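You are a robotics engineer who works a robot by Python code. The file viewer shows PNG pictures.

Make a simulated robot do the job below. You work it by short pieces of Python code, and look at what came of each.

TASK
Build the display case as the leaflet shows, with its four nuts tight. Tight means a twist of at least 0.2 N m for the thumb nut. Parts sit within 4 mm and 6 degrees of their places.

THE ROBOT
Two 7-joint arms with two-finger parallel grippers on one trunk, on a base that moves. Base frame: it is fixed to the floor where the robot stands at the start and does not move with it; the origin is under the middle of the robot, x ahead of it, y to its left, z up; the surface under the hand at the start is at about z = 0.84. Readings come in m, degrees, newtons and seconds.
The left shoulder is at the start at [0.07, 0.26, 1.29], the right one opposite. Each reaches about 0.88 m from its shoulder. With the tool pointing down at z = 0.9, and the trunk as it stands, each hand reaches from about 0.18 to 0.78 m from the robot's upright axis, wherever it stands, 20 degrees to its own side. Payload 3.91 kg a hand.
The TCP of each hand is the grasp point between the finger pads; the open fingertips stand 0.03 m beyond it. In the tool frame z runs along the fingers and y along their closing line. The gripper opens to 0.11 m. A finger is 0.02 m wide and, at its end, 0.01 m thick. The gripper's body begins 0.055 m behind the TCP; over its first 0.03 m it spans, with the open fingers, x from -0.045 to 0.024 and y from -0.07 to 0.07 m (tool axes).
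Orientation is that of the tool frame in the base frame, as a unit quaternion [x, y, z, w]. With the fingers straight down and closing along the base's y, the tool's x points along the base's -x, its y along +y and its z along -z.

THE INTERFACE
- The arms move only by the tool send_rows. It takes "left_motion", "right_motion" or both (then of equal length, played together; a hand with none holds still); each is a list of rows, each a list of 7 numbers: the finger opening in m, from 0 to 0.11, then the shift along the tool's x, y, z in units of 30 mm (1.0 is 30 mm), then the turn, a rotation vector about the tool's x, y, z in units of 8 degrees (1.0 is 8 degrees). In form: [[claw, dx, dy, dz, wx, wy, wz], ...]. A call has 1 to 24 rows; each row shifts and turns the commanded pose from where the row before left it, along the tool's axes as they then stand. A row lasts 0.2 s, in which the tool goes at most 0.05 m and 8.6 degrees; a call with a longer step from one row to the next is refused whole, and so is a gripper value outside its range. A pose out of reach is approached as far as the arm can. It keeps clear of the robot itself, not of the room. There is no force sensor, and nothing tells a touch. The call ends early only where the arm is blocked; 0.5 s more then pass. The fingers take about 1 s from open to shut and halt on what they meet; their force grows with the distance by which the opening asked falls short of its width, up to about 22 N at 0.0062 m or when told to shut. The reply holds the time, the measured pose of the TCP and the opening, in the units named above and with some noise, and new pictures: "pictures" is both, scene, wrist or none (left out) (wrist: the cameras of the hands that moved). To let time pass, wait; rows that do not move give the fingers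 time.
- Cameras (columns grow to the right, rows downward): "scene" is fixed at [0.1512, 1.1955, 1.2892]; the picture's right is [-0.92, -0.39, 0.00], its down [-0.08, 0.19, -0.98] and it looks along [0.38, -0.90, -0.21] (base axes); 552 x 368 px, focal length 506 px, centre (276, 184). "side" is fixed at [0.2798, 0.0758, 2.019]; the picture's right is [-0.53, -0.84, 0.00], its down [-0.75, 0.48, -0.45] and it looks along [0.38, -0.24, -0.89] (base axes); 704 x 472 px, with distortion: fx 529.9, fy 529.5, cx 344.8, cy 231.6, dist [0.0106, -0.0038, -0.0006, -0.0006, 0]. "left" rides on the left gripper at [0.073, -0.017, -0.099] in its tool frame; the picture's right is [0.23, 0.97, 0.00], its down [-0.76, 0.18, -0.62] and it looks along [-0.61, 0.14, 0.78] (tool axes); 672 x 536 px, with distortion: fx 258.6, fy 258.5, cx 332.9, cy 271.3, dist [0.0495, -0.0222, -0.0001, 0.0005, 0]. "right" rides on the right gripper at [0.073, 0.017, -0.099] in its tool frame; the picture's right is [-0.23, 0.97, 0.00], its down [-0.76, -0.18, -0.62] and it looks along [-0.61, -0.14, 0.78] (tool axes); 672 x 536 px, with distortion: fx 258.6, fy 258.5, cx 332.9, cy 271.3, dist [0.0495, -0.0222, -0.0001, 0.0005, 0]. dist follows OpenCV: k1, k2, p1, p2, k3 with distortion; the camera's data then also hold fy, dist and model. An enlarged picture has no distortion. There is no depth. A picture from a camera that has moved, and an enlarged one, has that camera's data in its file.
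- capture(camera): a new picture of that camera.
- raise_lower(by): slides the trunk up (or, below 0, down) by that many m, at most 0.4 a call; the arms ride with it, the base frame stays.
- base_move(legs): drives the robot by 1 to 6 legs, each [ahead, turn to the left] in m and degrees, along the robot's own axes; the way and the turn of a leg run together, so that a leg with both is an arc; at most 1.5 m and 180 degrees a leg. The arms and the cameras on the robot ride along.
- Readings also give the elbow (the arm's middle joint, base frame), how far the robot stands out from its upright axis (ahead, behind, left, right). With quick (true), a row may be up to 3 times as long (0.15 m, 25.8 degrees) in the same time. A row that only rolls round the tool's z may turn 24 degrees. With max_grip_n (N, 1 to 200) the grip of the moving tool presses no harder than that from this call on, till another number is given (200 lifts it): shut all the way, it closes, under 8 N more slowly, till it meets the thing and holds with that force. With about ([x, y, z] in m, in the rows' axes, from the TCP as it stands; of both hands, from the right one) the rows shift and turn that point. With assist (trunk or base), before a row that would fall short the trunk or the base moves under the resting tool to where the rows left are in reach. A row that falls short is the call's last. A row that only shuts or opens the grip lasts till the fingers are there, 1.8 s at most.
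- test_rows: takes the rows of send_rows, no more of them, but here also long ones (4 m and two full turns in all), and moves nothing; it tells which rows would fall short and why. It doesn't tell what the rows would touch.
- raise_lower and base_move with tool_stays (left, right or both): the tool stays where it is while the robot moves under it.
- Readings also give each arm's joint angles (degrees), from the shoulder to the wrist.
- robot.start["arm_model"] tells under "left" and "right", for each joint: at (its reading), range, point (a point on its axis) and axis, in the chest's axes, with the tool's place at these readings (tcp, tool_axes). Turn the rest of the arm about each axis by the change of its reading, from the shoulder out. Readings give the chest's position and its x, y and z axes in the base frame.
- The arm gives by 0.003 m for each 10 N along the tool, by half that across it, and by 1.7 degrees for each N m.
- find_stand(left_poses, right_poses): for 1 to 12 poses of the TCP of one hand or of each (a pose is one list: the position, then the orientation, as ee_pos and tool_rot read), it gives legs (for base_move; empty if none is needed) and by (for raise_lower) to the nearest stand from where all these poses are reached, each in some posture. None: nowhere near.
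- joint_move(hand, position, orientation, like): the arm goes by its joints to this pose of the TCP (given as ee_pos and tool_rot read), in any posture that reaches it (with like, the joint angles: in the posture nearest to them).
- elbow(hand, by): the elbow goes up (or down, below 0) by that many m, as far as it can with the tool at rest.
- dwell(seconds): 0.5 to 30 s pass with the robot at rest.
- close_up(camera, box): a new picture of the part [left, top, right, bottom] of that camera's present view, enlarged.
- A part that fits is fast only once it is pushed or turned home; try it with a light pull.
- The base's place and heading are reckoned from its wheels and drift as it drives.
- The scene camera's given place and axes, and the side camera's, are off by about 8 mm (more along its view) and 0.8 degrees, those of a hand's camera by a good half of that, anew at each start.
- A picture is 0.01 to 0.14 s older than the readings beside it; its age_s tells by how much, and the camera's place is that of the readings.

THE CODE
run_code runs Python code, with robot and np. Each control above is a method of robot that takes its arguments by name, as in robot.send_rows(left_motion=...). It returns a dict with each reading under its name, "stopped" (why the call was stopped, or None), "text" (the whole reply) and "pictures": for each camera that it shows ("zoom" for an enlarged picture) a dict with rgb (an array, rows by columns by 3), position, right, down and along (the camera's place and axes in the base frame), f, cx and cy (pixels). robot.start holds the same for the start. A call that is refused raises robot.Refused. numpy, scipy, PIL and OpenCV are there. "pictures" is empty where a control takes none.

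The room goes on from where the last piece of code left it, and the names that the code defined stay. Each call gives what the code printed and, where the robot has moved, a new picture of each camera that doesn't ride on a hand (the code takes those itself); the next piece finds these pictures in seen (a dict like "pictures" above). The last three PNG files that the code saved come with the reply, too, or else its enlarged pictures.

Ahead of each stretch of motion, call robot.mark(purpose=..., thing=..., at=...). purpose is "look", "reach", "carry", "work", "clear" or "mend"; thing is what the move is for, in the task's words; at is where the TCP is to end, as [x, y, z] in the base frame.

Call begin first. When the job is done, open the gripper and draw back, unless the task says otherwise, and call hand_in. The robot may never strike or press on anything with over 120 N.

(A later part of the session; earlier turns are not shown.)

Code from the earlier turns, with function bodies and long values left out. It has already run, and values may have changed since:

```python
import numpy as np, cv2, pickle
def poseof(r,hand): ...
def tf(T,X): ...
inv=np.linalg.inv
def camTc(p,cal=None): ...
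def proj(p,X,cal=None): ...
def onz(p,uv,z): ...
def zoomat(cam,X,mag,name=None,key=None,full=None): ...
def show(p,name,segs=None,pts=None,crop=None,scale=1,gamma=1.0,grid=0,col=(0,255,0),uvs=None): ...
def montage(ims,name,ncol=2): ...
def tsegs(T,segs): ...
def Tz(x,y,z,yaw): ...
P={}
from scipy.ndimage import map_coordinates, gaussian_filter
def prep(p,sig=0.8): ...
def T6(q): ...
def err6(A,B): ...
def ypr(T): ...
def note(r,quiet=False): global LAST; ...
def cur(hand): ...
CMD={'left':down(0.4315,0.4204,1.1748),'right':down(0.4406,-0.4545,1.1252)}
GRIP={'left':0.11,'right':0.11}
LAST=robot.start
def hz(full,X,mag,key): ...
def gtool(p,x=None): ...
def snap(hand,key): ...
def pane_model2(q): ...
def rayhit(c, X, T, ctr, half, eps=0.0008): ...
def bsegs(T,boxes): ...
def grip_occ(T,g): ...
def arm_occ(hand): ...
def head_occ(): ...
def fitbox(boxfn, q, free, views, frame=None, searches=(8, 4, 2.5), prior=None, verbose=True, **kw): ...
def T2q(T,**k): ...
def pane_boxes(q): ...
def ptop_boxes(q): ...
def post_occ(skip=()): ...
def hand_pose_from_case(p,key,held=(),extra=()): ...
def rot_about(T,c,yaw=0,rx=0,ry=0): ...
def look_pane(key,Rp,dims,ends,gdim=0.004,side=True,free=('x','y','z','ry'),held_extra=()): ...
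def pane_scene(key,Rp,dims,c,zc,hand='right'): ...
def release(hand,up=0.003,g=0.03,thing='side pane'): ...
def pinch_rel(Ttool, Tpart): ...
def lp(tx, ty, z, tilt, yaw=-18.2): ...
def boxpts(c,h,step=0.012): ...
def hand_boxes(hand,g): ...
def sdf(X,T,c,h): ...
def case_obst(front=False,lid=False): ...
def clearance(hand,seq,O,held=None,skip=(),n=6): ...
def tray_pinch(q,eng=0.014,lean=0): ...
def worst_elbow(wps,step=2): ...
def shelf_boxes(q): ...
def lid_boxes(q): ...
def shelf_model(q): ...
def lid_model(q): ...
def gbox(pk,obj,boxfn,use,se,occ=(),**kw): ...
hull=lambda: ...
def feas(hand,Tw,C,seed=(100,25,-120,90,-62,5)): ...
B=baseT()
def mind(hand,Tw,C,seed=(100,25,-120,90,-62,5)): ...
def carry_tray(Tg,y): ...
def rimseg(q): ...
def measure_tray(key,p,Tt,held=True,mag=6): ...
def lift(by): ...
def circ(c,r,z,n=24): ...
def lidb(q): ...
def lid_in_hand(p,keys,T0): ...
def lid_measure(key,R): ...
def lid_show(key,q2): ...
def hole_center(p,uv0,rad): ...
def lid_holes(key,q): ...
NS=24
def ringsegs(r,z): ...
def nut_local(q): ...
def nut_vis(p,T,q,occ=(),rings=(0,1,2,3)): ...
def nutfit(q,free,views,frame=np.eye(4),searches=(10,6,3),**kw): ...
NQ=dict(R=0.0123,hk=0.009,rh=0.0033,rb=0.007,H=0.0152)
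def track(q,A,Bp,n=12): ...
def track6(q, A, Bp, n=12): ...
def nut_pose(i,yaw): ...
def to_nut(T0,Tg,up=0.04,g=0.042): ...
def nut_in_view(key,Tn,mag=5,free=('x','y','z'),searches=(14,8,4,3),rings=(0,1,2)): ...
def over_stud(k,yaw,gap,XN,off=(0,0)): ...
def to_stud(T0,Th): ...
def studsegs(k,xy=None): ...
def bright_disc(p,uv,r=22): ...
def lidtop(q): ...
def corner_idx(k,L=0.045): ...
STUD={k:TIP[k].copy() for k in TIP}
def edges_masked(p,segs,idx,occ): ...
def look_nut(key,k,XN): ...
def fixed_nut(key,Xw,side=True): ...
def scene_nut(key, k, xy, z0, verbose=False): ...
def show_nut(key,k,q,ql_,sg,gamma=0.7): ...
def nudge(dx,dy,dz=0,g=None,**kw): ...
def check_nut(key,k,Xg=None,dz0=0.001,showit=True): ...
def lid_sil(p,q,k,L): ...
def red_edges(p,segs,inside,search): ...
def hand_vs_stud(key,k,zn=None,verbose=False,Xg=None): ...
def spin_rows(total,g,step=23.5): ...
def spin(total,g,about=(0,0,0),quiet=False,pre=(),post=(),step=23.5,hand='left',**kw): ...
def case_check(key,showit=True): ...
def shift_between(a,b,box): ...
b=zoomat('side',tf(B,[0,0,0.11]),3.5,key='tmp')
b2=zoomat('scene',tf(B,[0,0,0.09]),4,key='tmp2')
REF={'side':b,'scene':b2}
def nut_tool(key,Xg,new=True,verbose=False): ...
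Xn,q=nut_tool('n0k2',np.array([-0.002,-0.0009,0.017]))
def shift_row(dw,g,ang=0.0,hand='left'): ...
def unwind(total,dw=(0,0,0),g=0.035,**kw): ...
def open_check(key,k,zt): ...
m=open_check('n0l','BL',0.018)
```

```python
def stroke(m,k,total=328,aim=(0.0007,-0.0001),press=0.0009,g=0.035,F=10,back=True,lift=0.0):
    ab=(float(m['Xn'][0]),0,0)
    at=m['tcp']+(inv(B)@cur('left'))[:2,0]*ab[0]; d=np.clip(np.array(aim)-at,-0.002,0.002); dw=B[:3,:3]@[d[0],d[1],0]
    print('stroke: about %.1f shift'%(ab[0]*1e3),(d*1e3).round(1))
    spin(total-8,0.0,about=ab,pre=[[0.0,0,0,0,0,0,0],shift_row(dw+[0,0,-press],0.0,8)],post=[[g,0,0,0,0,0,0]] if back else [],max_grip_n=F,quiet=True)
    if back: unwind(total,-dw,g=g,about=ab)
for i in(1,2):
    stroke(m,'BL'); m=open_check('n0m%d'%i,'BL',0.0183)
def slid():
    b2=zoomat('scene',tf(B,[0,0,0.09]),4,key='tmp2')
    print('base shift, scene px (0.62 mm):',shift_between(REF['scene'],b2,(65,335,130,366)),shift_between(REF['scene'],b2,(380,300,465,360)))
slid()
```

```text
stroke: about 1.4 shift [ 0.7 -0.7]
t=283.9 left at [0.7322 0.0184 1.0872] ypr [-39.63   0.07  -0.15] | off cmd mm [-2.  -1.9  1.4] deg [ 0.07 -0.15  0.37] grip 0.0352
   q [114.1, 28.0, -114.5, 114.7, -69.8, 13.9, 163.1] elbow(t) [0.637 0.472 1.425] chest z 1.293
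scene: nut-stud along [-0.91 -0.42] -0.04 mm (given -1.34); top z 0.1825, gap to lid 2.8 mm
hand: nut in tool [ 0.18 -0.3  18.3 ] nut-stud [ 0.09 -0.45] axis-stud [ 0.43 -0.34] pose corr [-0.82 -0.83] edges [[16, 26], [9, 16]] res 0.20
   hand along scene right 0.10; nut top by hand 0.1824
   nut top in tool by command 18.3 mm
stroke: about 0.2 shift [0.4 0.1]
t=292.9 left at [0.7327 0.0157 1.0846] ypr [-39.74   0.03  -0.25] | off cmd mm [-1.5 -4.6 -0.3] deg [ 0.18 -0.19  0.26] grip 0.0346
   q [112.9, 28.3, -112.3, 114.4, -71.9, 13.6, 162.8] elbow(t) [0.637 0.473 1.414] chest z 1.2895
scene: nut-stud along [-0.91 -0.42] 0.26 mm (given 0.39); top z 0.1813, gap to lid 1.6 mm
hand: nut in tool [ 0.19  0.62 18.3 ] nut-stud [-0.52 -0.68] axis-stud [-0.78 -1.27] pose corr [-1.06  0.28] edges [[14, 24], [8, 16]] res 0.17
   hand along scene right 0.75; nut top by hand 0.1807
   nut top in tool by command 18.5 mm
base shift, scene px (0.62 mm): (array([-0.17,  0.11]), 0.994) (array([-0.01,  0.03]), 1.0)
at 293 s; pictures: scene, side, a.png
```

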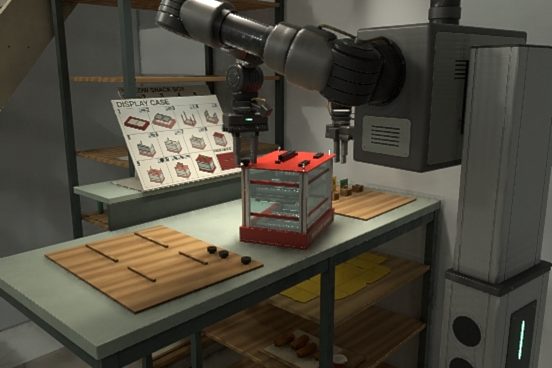

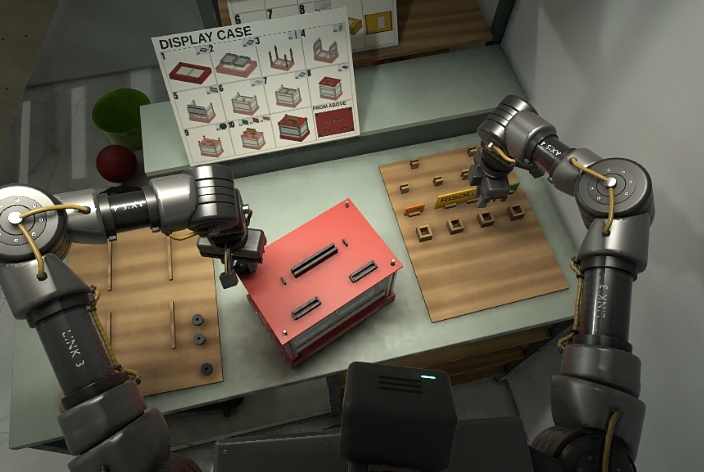

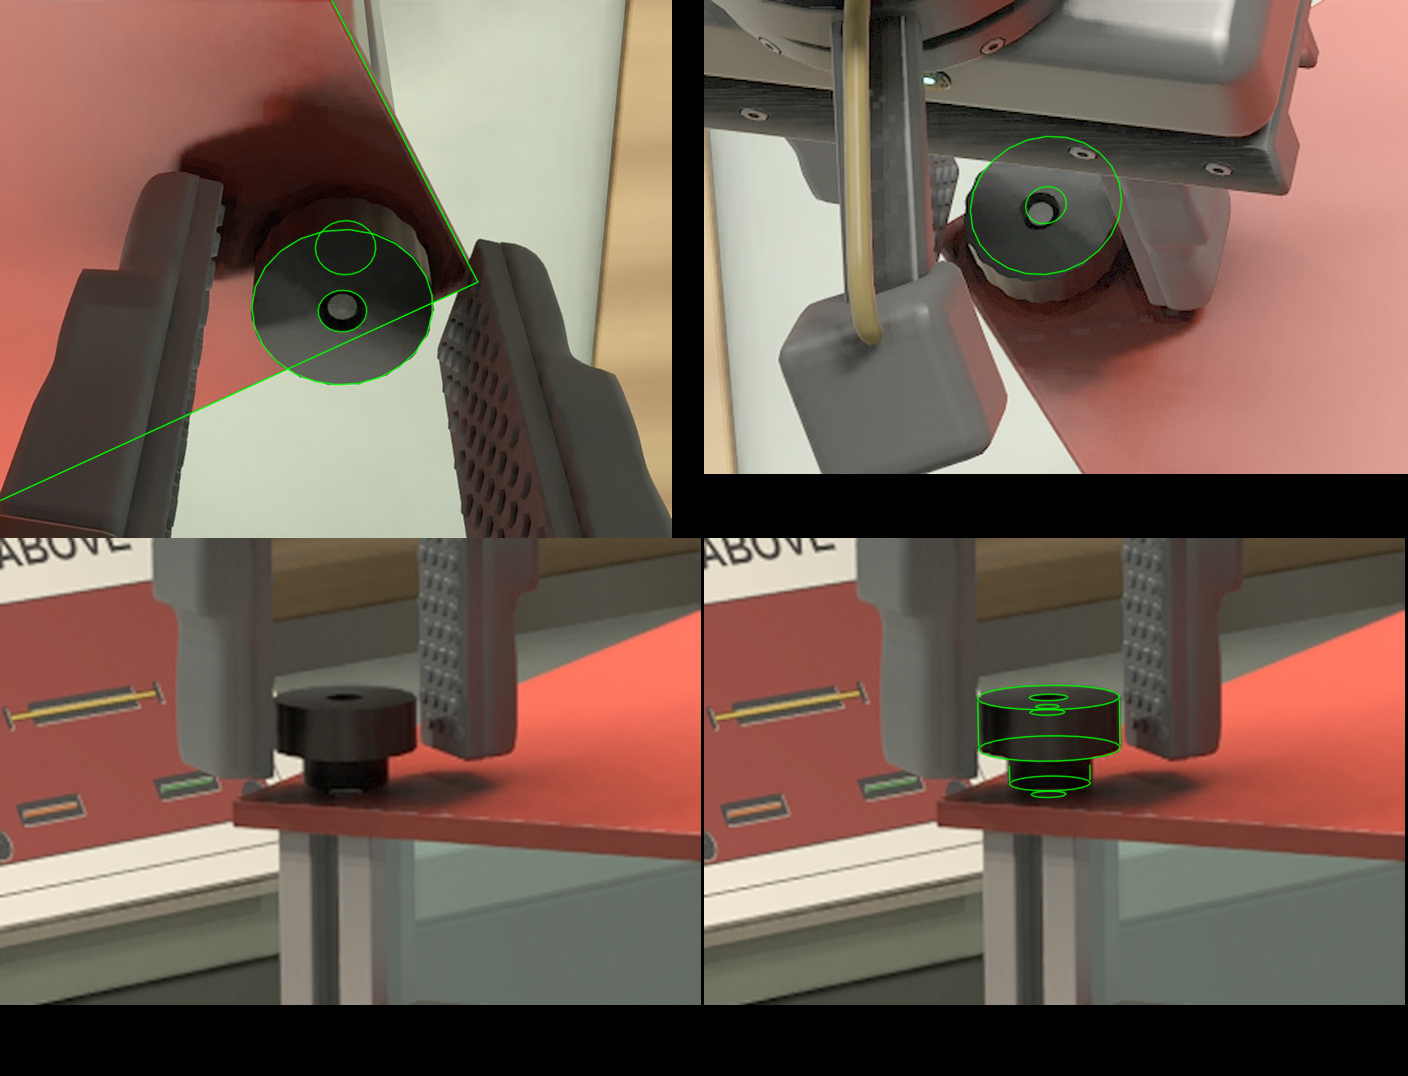

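```python
def knurl(key,Xg,verbose=True,N=None):
    p=P['l_'+key]; Tt=gtool(p); kk='l_'+key+('n' if 'l_'+key+'n' in P else 'z'); pz=P[kk]; occ=grip_occ(Tt,p['grip'])
    q=nutfit(T2q(Tz(*tf(Tt,Xg),0),**NQ),['x','y'],[(kk,occ,(0,2))],searches=(14,8,4,3),verbose=False)
    c=tf(inv(Tt),T6(q)[:3,3]); im=prep(pz,0.8); ang=np.radians(np.arange(0,360,1.0)); cam=tf(inv(Tt),camTc(pz)[:3,3]); A=[];Rr=[];Wt=[]
    rs=np.arange(0.0112,0.01335,0.00002); cw=camTc(pz)[:3,3]
    for a in ang:
        u=np.array([np.cos(a),np.sin(a),0]); fac=(cam-c)[:2]@u[:2]/np.linalg.norm((cam-c)[:2])
        if abs(fac)<0.3 and fac>0: continue
        z=NQ['hk'] if fac>0 else 0     # outline: lower rim on the camera's side, upper rim on the far side
        X=tf(Tt,c+[0,0,z]+rs[:,None]*u)
        if any(rayhit(cw,X[[0,-1]],T2,np.array(c2),np.array(h2)-0.0008).any() for T2,c2,h2 in occ): continue
        uv=proj(pz,X); prof=np.array([map_coordinates(im[ch],[uv[:,1],uv[:,0]],order=1) for ch in range(3)])
        g=np.linalg.norm(prof[:,10:]-prof[:,:-10],axis=0); k=np.argmax(g)
        if g[k]<6 or k<3 or k>len(g)-4: continue
        w=np.maximum(g-0.6*g[k],0)*(np.abs(np.arange(len(g))-k)<14); A.append(a); Rr.append(rs[5:-5]@w/w.sum()); Wt.append(min(g[k],30)/30)
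    A,Rr,Wt=map(np.array,(A,Rr,Wt)); out={}
    for n in([N] if N else range(12,26)):
        near=(np.cos(A)*(cam-c)[0]+np.sin(A)*(cam-c)[1]>0)*1.0
        M=np.c_[np.cos(n*A),np.sin(n*A)]; 
        for s_ in(near,1-near): M=np.c_[M,s_,s_*np.cos(A),s_*np.sin(A)]
        w=Wt.copy()
        for it in range(3):
            s=np.linalg.lstsq(M*w[:,None],Rr*w,rcond=None)[0]; r=Rr-M@s; w=Wt/np.sqrt(1+(r/6e-5)**2)
        out[n]=(np.hypot(s[0],s[1]),np.degrees(np.arctan2(s[1],s[0]))/n%(360/n),np.median(np.abs(r)))
    n=max(out,key=lambda n:out[n][0])
    if verbose: print(key,'lobes',n,'amp %.3f mm phase %.1f deg res %.3f pts %d'%(out[n][0]*1e3,out[n][1],out[n][2]*1e3,len(A)))
    return out[n][1]
for key in('n0d','n0e','n0f','n0h','n0i','n0j'): knurl(key,np.array([-0.001,0,0.0192]))
for key in('n0k','n0k2'): knurl(key,np.array([-0.002,-0.001,0.017]))
knurl('n0l',np.array([0.0014,-0.0008,0.018])); knurl('n0m1',np.array([0.0,0,0.0183])); knurl('n0m2',np.array([0.0,0.0006,0.0183]))
```

```text
n0d lobes 20 amp 0.141 mm phase 2.0 deg res 0.065 pts 205
n0e lobes 20 amp 0.138 mm phase 2.2 deg res 0.054 pts 214
n0f lobes 20 amp 0.145 mm phase 1.9 deg res 0.068 pts 197
n0h lobes 20 amp 0.142 mm phase 2.2 deg res 0.052 pts 213
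n0i lobes 20 amp 0.136 mm phase 2.4 deg res 0.059 pts 214
n0j lobes 20 amp 0.139 mm phase 2.1 deg res 0.054 pts 214
n0k lobes 18 amp 0.116 mm phase 19.7 deg res 0.060 pts 314
n0k2 lobes 18 amp 0.121 mm phase 19.4 deg res 0.062 pts 323
n0l lobes 18 amp 0.123 mm phase 5.2 deg res 0.059 pts 324
n0m1 lobes 18 amp 0.120 mm phase 12.5 deg res 0.054 pts 323
n0m2 lobes 18 amp 0.126 mm phase 15.2 deg res 0.047 pts 316
at 293 s; pictures: none, as the robot has not moved
```

```python
for key in('n0d','n0f','n0i','n0j'): knurl(key,np.array([-0.001,0,0.0192]),N=18)
stroke(m,'BL',aim=(0.0004,-0.0001)); m=open_check('n0m3','BL',0.0184); knurl('n0m3',m['Xn'],N=18); slid()
```

```text
n0d lobes 18 amp 0.132 mm phase 2.3 deg res 0.079 pts 205
n0f lobes 18 amp 0.133 mm phase 3.6 deg res 0.072 pts 197
n0i lobes 18 amp 0.128 mm phase 2.5 deg res 0.060 pts 214
n0j lobes 18 amp 0.128 mm phase 1.7 deg res 0.059 pts 214
stroke: about 0.2 shift [1.3 1. ]
t=301.1 left at [0.7322 0.0168 1.0833] ypr [-39.63   0.15   0.07] | off cmd mm [-2.  -3.5 -0.7] deg [-0.15 -0.07  0.37] grip 0.0349
   q [113.0, 28.2, -113.3, 114.5, -70.8, 13.4, 163.1] elbow(t) [0.639 0.472 1.418] chest z 1.2909
scene: nut-stud along [-0.91 -0.42] -0.16 mm (given -0.03); top z 0.1804, gap to lid 0.7 mm
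hand: nut in tool [-1.02  1.11 18.4 ] nut-stud [-0.33 -0.43] axis-stud [-1.84 -0.59] pose corr [-2.46  0.7 ] edges [[14, 25], [9, 15]] res 0.18
   hand along scene right 0.48; nut top by hand 0.1797
   nut top in tool by command 18.5 mm
n0m3 lobes 18 amp 0.134 mm phase 17.1 deg res 0.055 pts 324
base shift, scene px (0.62 mm): (array([-0.11, -0.04]), 0.998) (array([ 0.02, -0.  ]), 1.0)
at 301 s; pictures: scene, side, a.png
```

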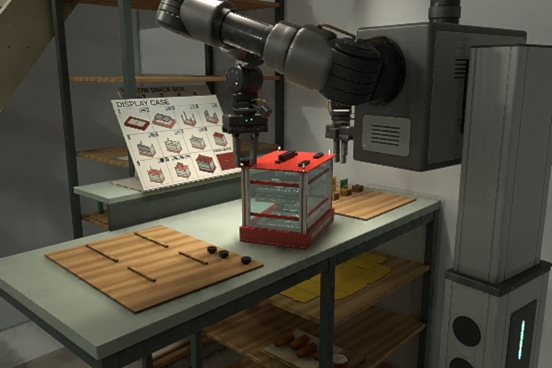

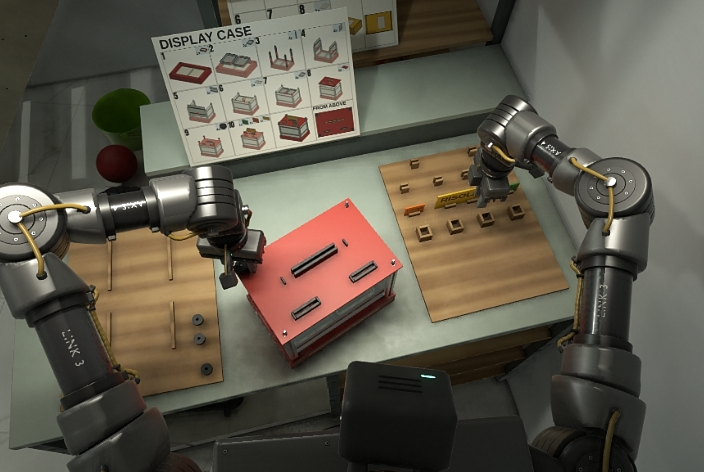

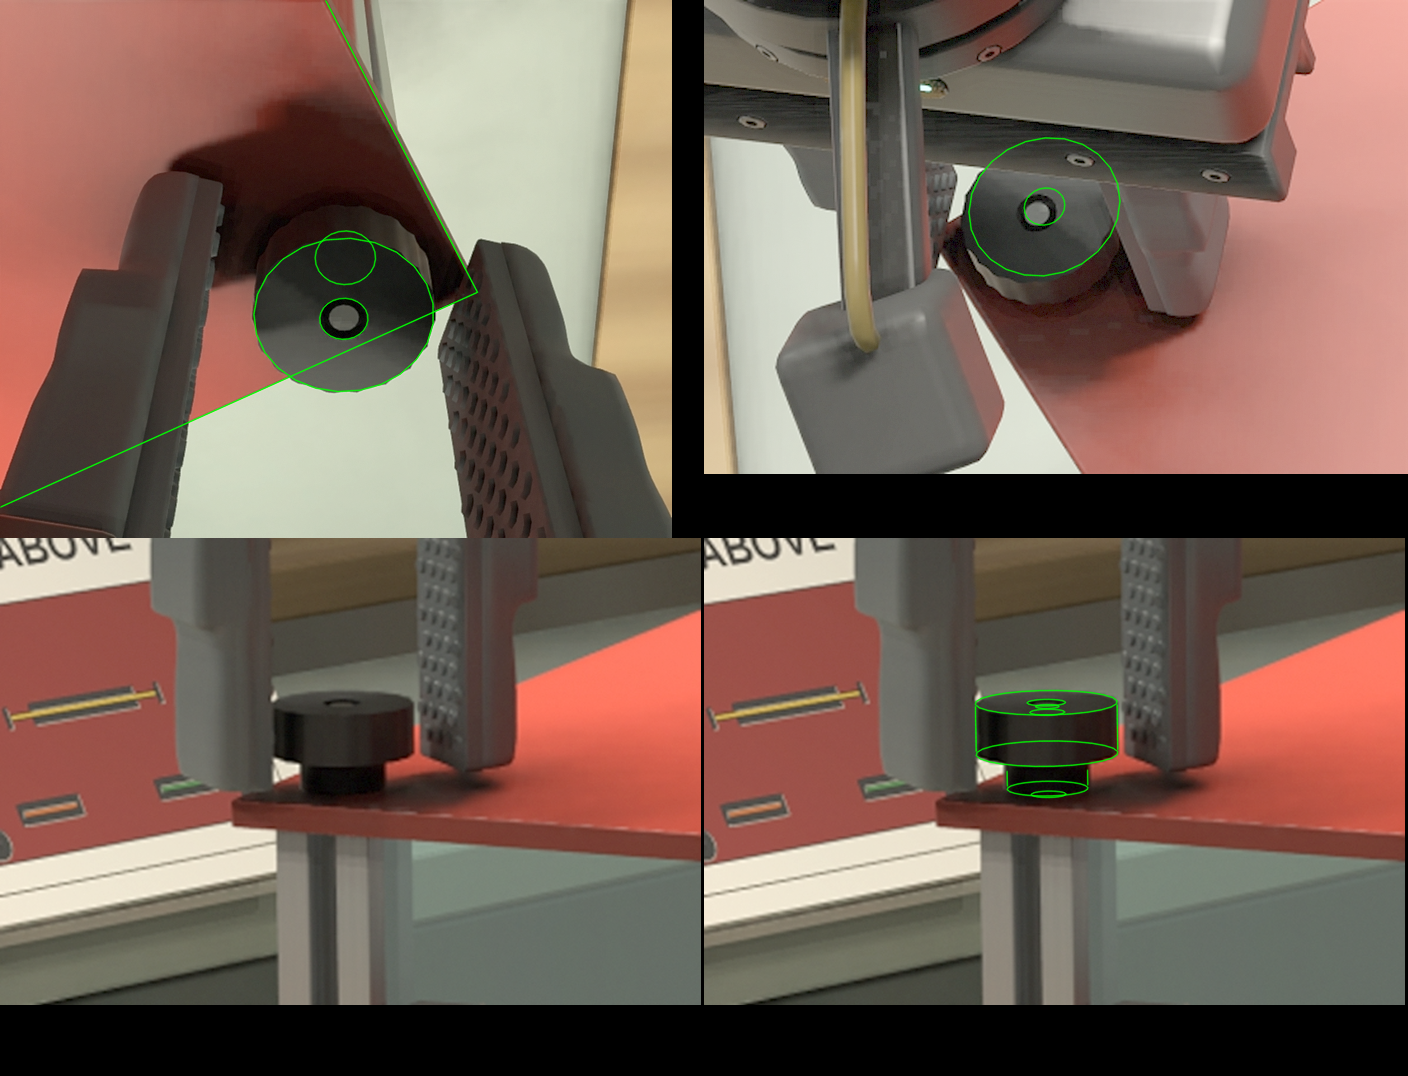

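```python
def held_check(key,Xg):
    p=snap('left','l_'+key); hz(p,tf(gtool(p),Xg),6,'l_'+key+'n')
    Tt=gtool(p); q=nutfit(T2q(Tz(*tf(Tt,Xg),0),**NQ),['x','y'],[('l_'+key+'n',grip_occ(Tt,p['grip']),(0,2))],searches=(20,12,6,3),verbose=False)
    Xn=tf(inv(Tt),T6(q)[:3,3]); ph=knurl(key,Xn,N=18); e=err6(poseof(LAST,'left'),CMD['left'])
    print('   nut in tool',(Xn*1e3).round(2),'yaw lag %.2f'%np.degrees(e[5]),'off',(e[:3]*1e3).round(1),'grip',LAST['left_grip_width'],'q7',LAST['left_joint angles'][6]); return Xn,ph
def first_part(m,ang,aim=(0.0004,-0.0001),press=0.0009,F=10):
    ab=(float(m['Xn'][0]),0,0)
    at=m['tcp']+(inv(B)@cur('left'))[:2,0]*ab[0]; d=np.clip(np.array(aim)-at,-0.002,0.002); dw=B[:3,:3]@[d[0],d[1],0]
    print('about %.1f shift'%(ab[0]*1e3),(d*1e3).round(1))
    spin(ang-8,0.0,about=ab,pre=[[0.0,0,0,0,0,0,0],shift_row(dw+[0,0,-press],0.0,8)],max_grip_n=F,quiet=True); return ab,dw
ab,dw=first_part(m,150,aim=(0.0002,-0.0001))
Xn,ph=held_check('n0p1',np.array([ab[0],0,0.0184]))
spin(90,0.0,about=ab,quiet=True); Xn,ph=held_check('n0p2',Xn)
montage([show(P['l_n0p1n'],None,gamma=0.6),show(P['l_n0p2n'],None,gamma=0.6)],'a.png'); slid()
```

```text
about -1.0 shift [1.3 1.2]
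n0p1 lobes 18 amp 0.132 mm phase 16.8 deg res 0.063 pts 200
   nut in tool [-2.63  0.14 18.4 ] yaw lag 0.26 off [-1.1 -3.3 -0.2] grip 0.0229 q7 13.3
n0p2 lobes 18 amp 0.150 mm phase 16.8 deg res 0.042 pts 216
   nut in tool [-1.86  0.14 18.41] yaw lag 0.37 off [-3.4 -3.8  0.3] grip 0.0241 q7 -75.4
base shift, scene px (0.62 mm): (array([-0.16, -0.07]), 0.998) (array([0.01, 0.07]), 0.999)
at 306 s; pictures: scene, side, a.png
```

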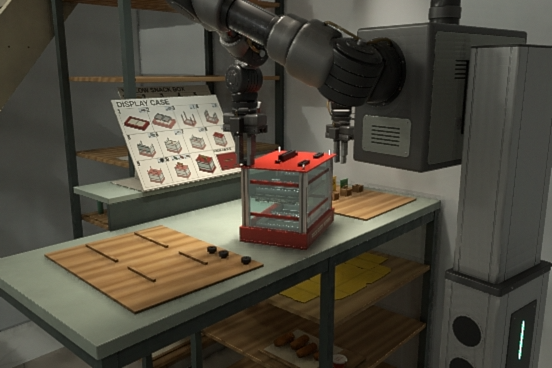

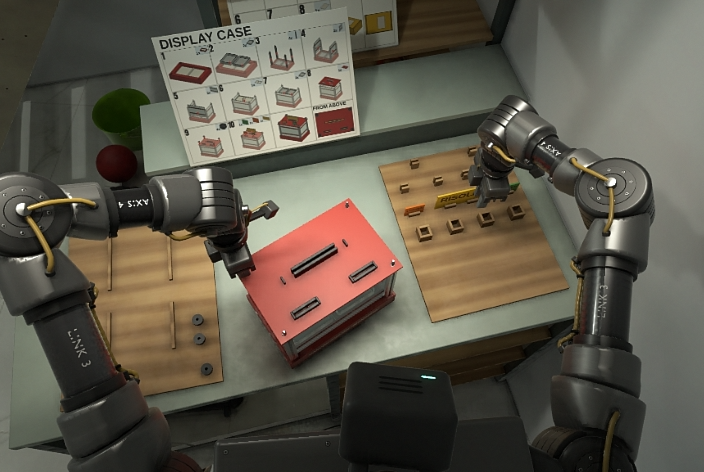

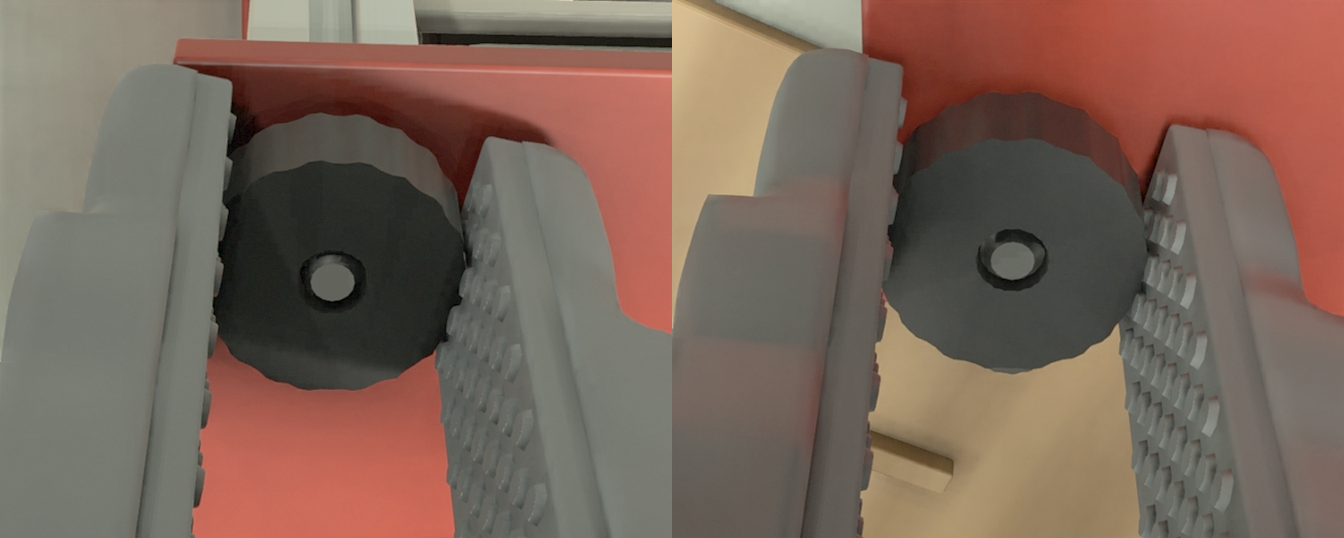

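```python
spin(88,0.0,about=ab,quiet=True); Xn,ph=held_check('n0p3',Xn)
p,z,a,b,Xw=look_nut('n0p3','BL',Xn); Xc=tf(inv(B),Xw); s,rt,zn,sg=scene_nut('n0p3','BL',STUD['BL'],0.1798)
montage([show(P['l_n0p3n'],None,gamma=0.6),show(b,None,gamma=0.6,scale=1.27)],'a.png'); slid()
```

```text
n0p3 lobes 18 amp 0.130 mm phase 14.1 deg res 0.047 pts 208
   nut in tool [ 0.61  0.09 18.4 ] yaw lag 0.21 off [-1.5 -2.7 -0.5] grip 0.0235 q7 -162.9
scene: nut-stud along [-0.91 -0.42] 0.11 mm (given 0.00); top z 0.1803, gap to lid 0.6 mm
base shift, scene px (0.62 mm): (array([-0.13, -0.02]), 0.998) (array([0.01, 0.06]), 0.999)
at 308 s; pictures: scene, side, a.png
```

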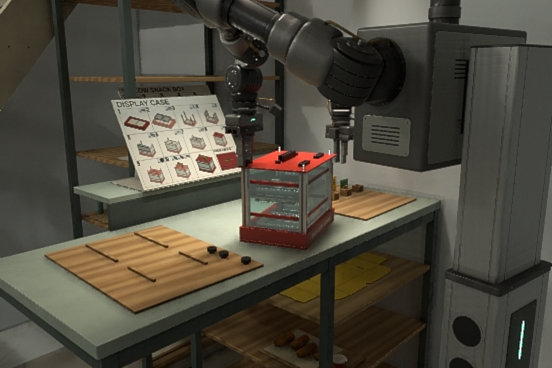

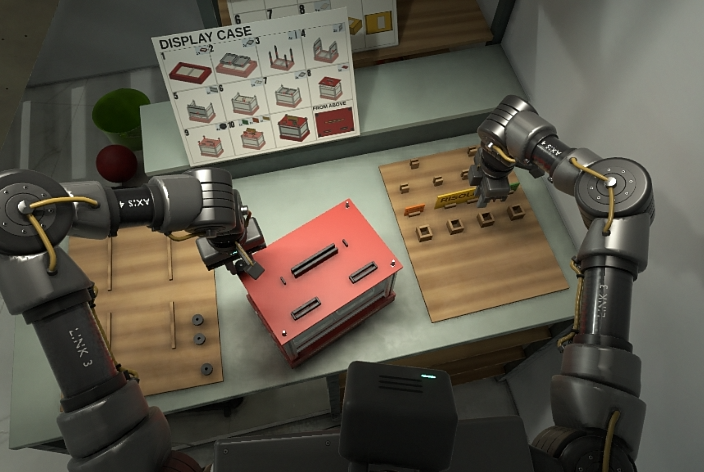

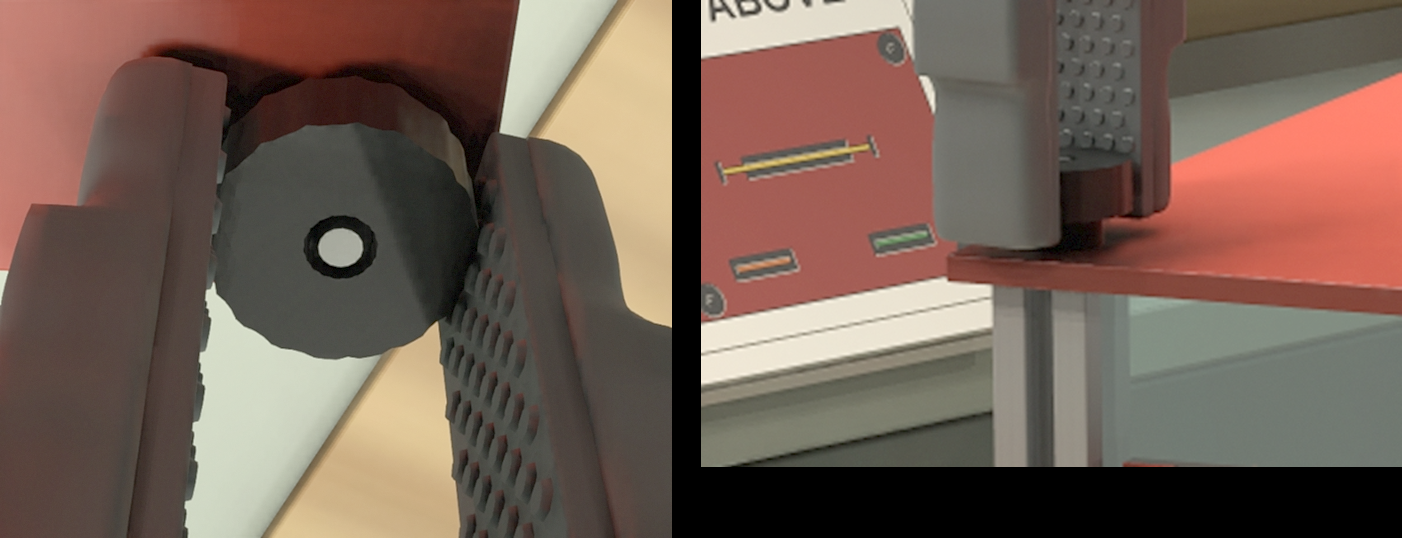

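```python
def tip_depth(key,Xg,verbose=True):
    p=P['l_'+key]; Tt=gtool(p); kk='l_'+key+('n' if 'l_'+key+'n' in P else 'z'); pz=P[kk]; occ=grip_occ(Tt,p['grip'])
    q=nutfit(T2q(Tz(*tf(Tt,Xg),0),**NQ),['x','y'],[(kk,occ,(0,2))],searches=(20,12,6,3),verbose=False)
    c=T6(q)[:3,3]; uv=proj(pz,c)[0]; sc=np.linalg.norm(proj(pz,c+Tt[:3,1]*0.001)[0]-uv)
    im=gaussian_filter(np.asarray(pz['rgb']).astype(float).mean(2),0.7)
    best=None
    def prof(d,s):
        cc=c+[0,0,-d]+Tt[:3,1]*s; a=np.linspace(0,2*np.pi,48,endpoint=False); u=np.c_[np.cos(a),np.sin(a),0*a]
        ui=proj(pz,cc+u*0.00165); uo=proj(pz,cc+u*0.00225)
        vis=np.linalg.norm((onz(pz,uo,c[2])-c)[:,:2],axis=1)<0.0032 if d>0 else np.ones(48,bool)
        dv=map_coordinates(im,[ui[:,1],ui[:,0]],order=1)-map_coordinates(im,[uo[:,1],uo[:,0]],order=1)
        return dv[vis].sum()/48
    ds=np.arange(-0.002,0.0055,0.00005); ss=np.arange(-0.0005,0.00051,0.0001); M=np.array([[prof(d,s) for s in ss] for d in ds])
    w=np.maximum(M-0.9*M.max(),0); d=(w.sum(1)@ds)/w.sum(); s=(w.sum(0)@ss)/w.sum()
    if verbose: print(key,'tip below nut top %.2f mm, sideways %.2f, score %.0f'%(d*1e3,s*1e3,M.max()))
    return d
for key,X_ in(('n0h',(-1,0,19.2)),('n0i',(-1,0,19.2)),('n0j',(-1,0,19.2)),('n0k2',(-2,-1,17)),('n0l',(1.4,-.8,18)),('n0m1',(0,0,18.3)),('n0m2',(0,.6,18.3)),('n0m3',(-1,1,18.4)),('n0p1',(-2.6,0,18.4)),('n0p2',(-1.9,0,18.4)),('n0p3',(.6,0,18.4))): tip_depth(key,np.array(X_)*1e-3)
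ims=[]
for k in('l_n0m2z','l_n0m3z'): ims.append(show(P[k],None,gamma=0.6,crop=(293,265,393,365),scale=3))
for k,c in(('l_n0p1n',(332,282)),('l_n0p2n',(340,260)),('l_n0p3n',(340,247))): ims.append(show(P[k],None,gamma=0.6,crop=(c[0]-75,c[1]-75,c[0]+75,c[1]+75),scale=2))
montage(ims,'a.png',ncol=5)
```

```text
n0h tip below nut top 5.09 mm, sideways 0.46, score 25
n0i tip below nut top 3.70 mm, sideways 0.00, score 34
n0j tip below nut top 3.36 mm, sideways 0.06, score 5
n0k2 tip below nut top 2.92 mm, sideways -0.02, score 26
n0l tip below nut top 2.82 mm, sideways -0.00, score 16
n0m1 tip below nut top 1.74 mm, sideways -0.07, score 34
n0m2 tip below nut top 1.13 mm, sideways -0.01, score 39
n0m3 tip below nut top 0.28 mm, sideways 0.01, score 51
n0p1 tip below nut top -0.04 mm, sideways -0.03, score 40
n0p2 tip below nut top -0.14 mm, sideways -0.03, score 42
n0p3 tip below nut top -0.12 mm, sideways -0.01, score 120
at 308 s; pictures: a.png
```

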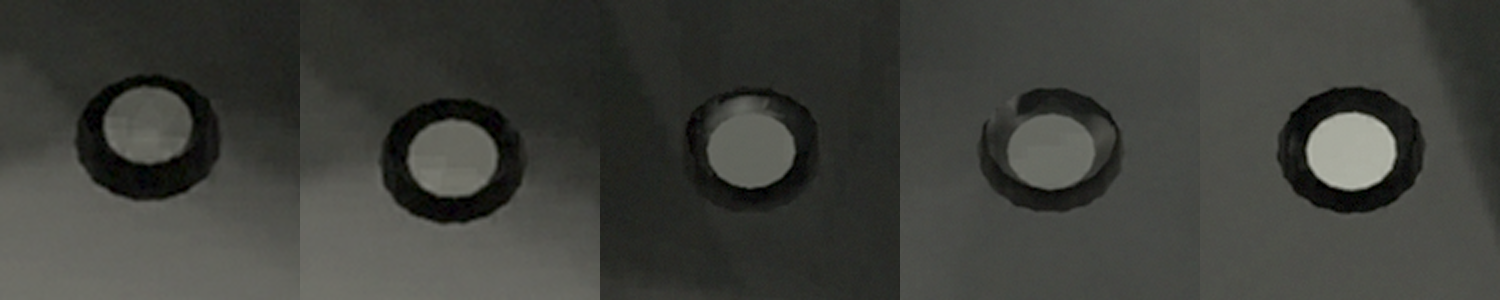

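```python
spin(-112,0.035,about=ab,pre=[[0.035,0,0,0,0,0,0],shift_row([0,0,0.0004],0.035,-8)])
m=open_check('n0q0','BL',0.0185); Xn,ph0=held_check('n0q0',m['Xn']); tip_depth('n0q0',Xn)
print('yaw',ypr(cur('left'))[0])
```

```text
t=310.0 left at [0.7352 0.0163 1.0838] ypr [112.46   0.03  -0.16] | off cmd mm [-1.4 -3.6  0.3] deg [-0.03  0.16  0.46] grip 0.0347
   q [117.1, 26.6, -120.1, 114.0, -64.7, 15.3, -44.7] elbow(t) [0.632 0.465 1.434] chest z 1.2911
scene: nut-stud along [-0.91 -0.42] -0.10 mm (given -2.98); top z 0.1797, gap to lid -0.0 mm
hand: nut in tool [-2.09  2.42 18.5 ] nut-stud [-0.48 -0.01] axis-stud [ 2.52 -1.12] pose corr [-1.62  0.77] edges [[13, 9], [6, 4]] res 0.16
   hand along scene right 0.44; nut top by hand 0.1799
   nut top in tool by command 18.8 mm
n0q0 lobes 18 amp 0.122 mm phase 13.4 deg res 0.073 pts 319
   nut in tool [-2.07  2.44 18.5 ] yaw lag 0.46 off [-1.4 -3.6  0.3] grip 0.0347 q7 -44.7
n0q0 tip below nut top -0.09 mm, sideways 0.02, score 34
yaw 112.00000000000026
at 310 s; pictures: scene, side, a.png
```

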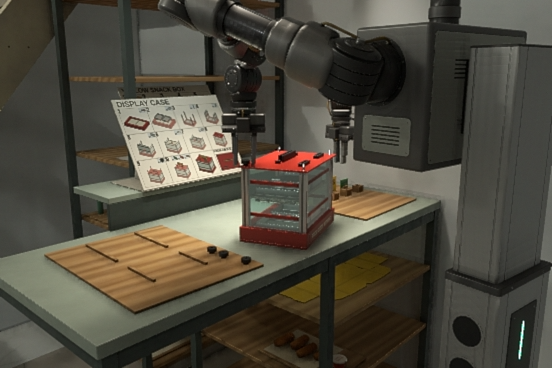

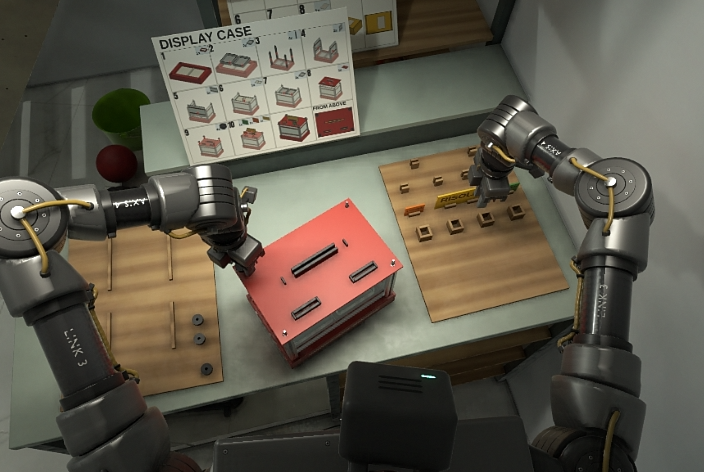

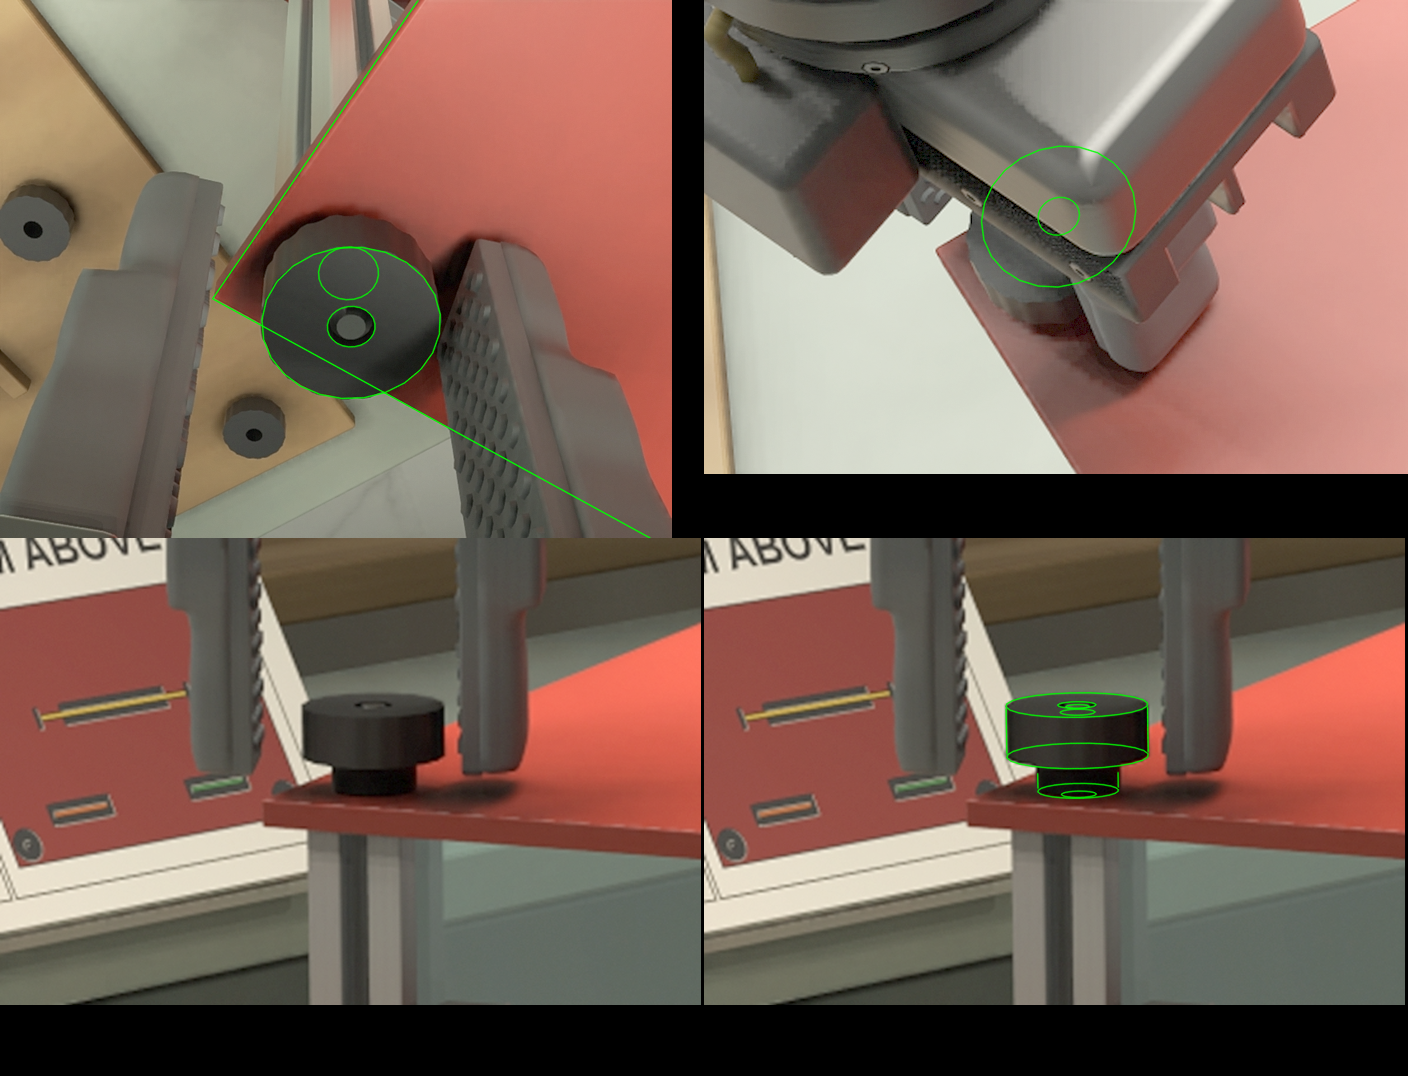

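```python
r=robot.send_rows(left_motion=[[0.033,-0.0016/0.03,0.0021/0.03,0.0002/0.03,0,0,0],[0.033,0,0,0,0,0,0],[0.0,0,0,0,0,0,0]],max_grip_n=200)
CMD['left']=CMD['left']@Tz(-0.0016,0.0021,0.0002,0); GRIP['left']=0.0; note(r)
Xn,ph1=held_check('n0q1',np.array([0,0,0.0186]))
def slow_turn(ang,about=(0,0,0),step=7.5):
    n=int(np.ceil(ang/step)); rows=[[0.0,0,0,0,0,0,ang/n/8]]*n
    return spin(0,0.0,about=about,pre=rows,quiet=True)
slow_turn(26,about=(float(Xn[0]),0,0)); Xn,ph2=held_check('n0q2',Xn); tip_depth('n0q2',Xn); slid()
montage([show(P['l_n0q1n'],None,gamma=0.6),show(P['l_n0q2n'],None,gamma=0.6)],'a.png')
```

```text
n0q1 lobes 18 amp 0.138 mm phase 12.1 deg res 0.069 pts 212
   nut in tool [-0.48  0.05 18.6 ] yaw lag -0.21 off [-1.1 -3.7 -0.5] grip 0.0238 q7 -44.6
n0q2 lobes 18 amp 0.149 mm phase 10.6 deg res 0.046 pts 183
   nut in tool [-0.44  0.03 18.6 ] yaw lag 0.38 off [-1.  -3.7 -0.6] grip 0.0224 q7 -69.8
n0q2 tip below nut top -0.12 mm, sideways -0.02, score 37
base shift, scene px (0.62 mm): (array([-0.  , -0.12]), 0.999) (array([0.04, 0.1 ]), 0.997)
at 312 s; pictures: scene, side, a.png
```

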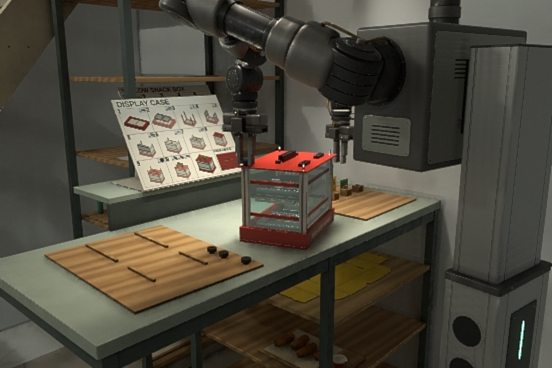

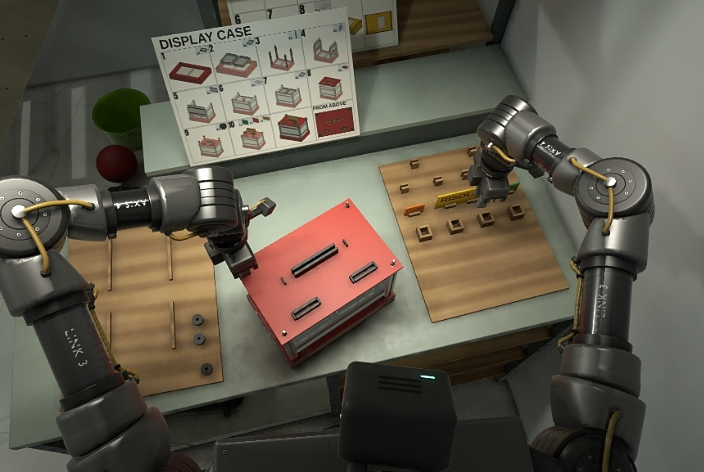

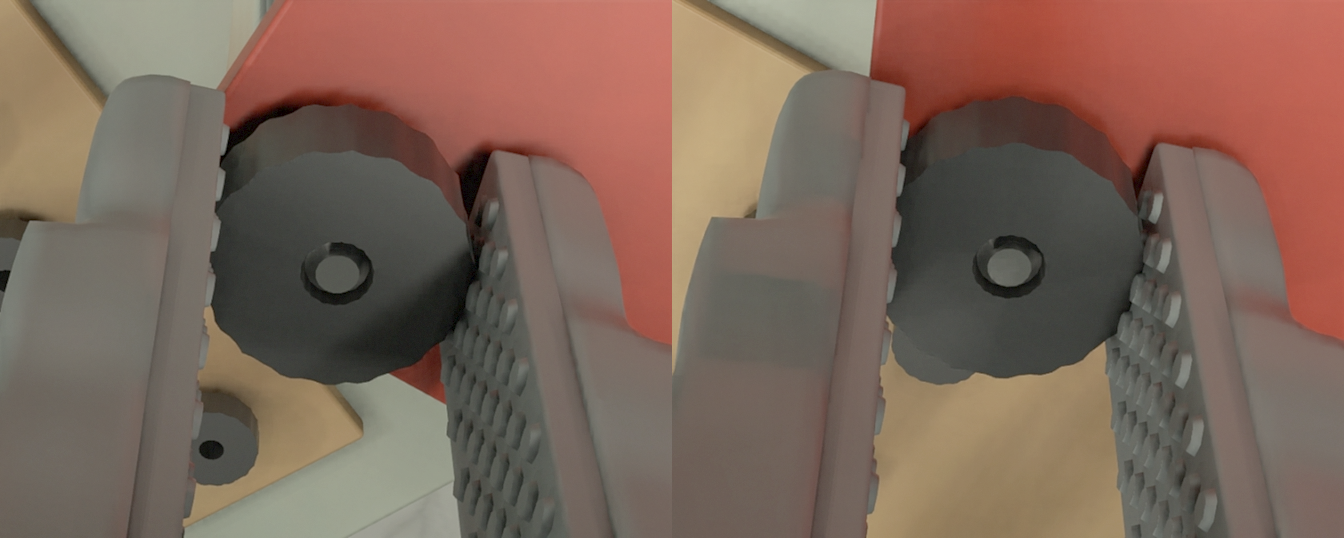

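```python
def probe(key,Xn,ph,ang=10):
    slow_turn(ang,about=(float(Xn[0]),0,0)); Xn,p2=held_check(key,Xn); slip=(ph-p2+4)%20-4; print('   turned %g, slip %.1f, nut went %.1f'%(ang,slip,ang-slip)); return Xn,p2,slip
Xn,ph3,sl=probe('n0q3',Xn,ph2); tip_depth('n0q3',Xn); slid()
show(P['l_n0q3n'],'a.png',gamma=0.6)
```

```text
n0q3 lobes 18 amp 0.058 mm phase 3.5 deg res 0.106 pts 169
   nut in tool [-0.45  1.39 18.6 ] yaw lag 0.70 off [-0.9 -3.7 -0.6] grip 0.0224 q7 -79.4
   turned 10, slip 7.2, nut went 2.8
n0q3 tip below nut top -0.16 mm, sideways -0.02, score 40
base shift, scene px (0.62 mm): (array([-0.02, -0.15]), 0.999) (array([0.05, 0.11]), 0.997)
at 313 s; pictures: scene, side, a.png
```

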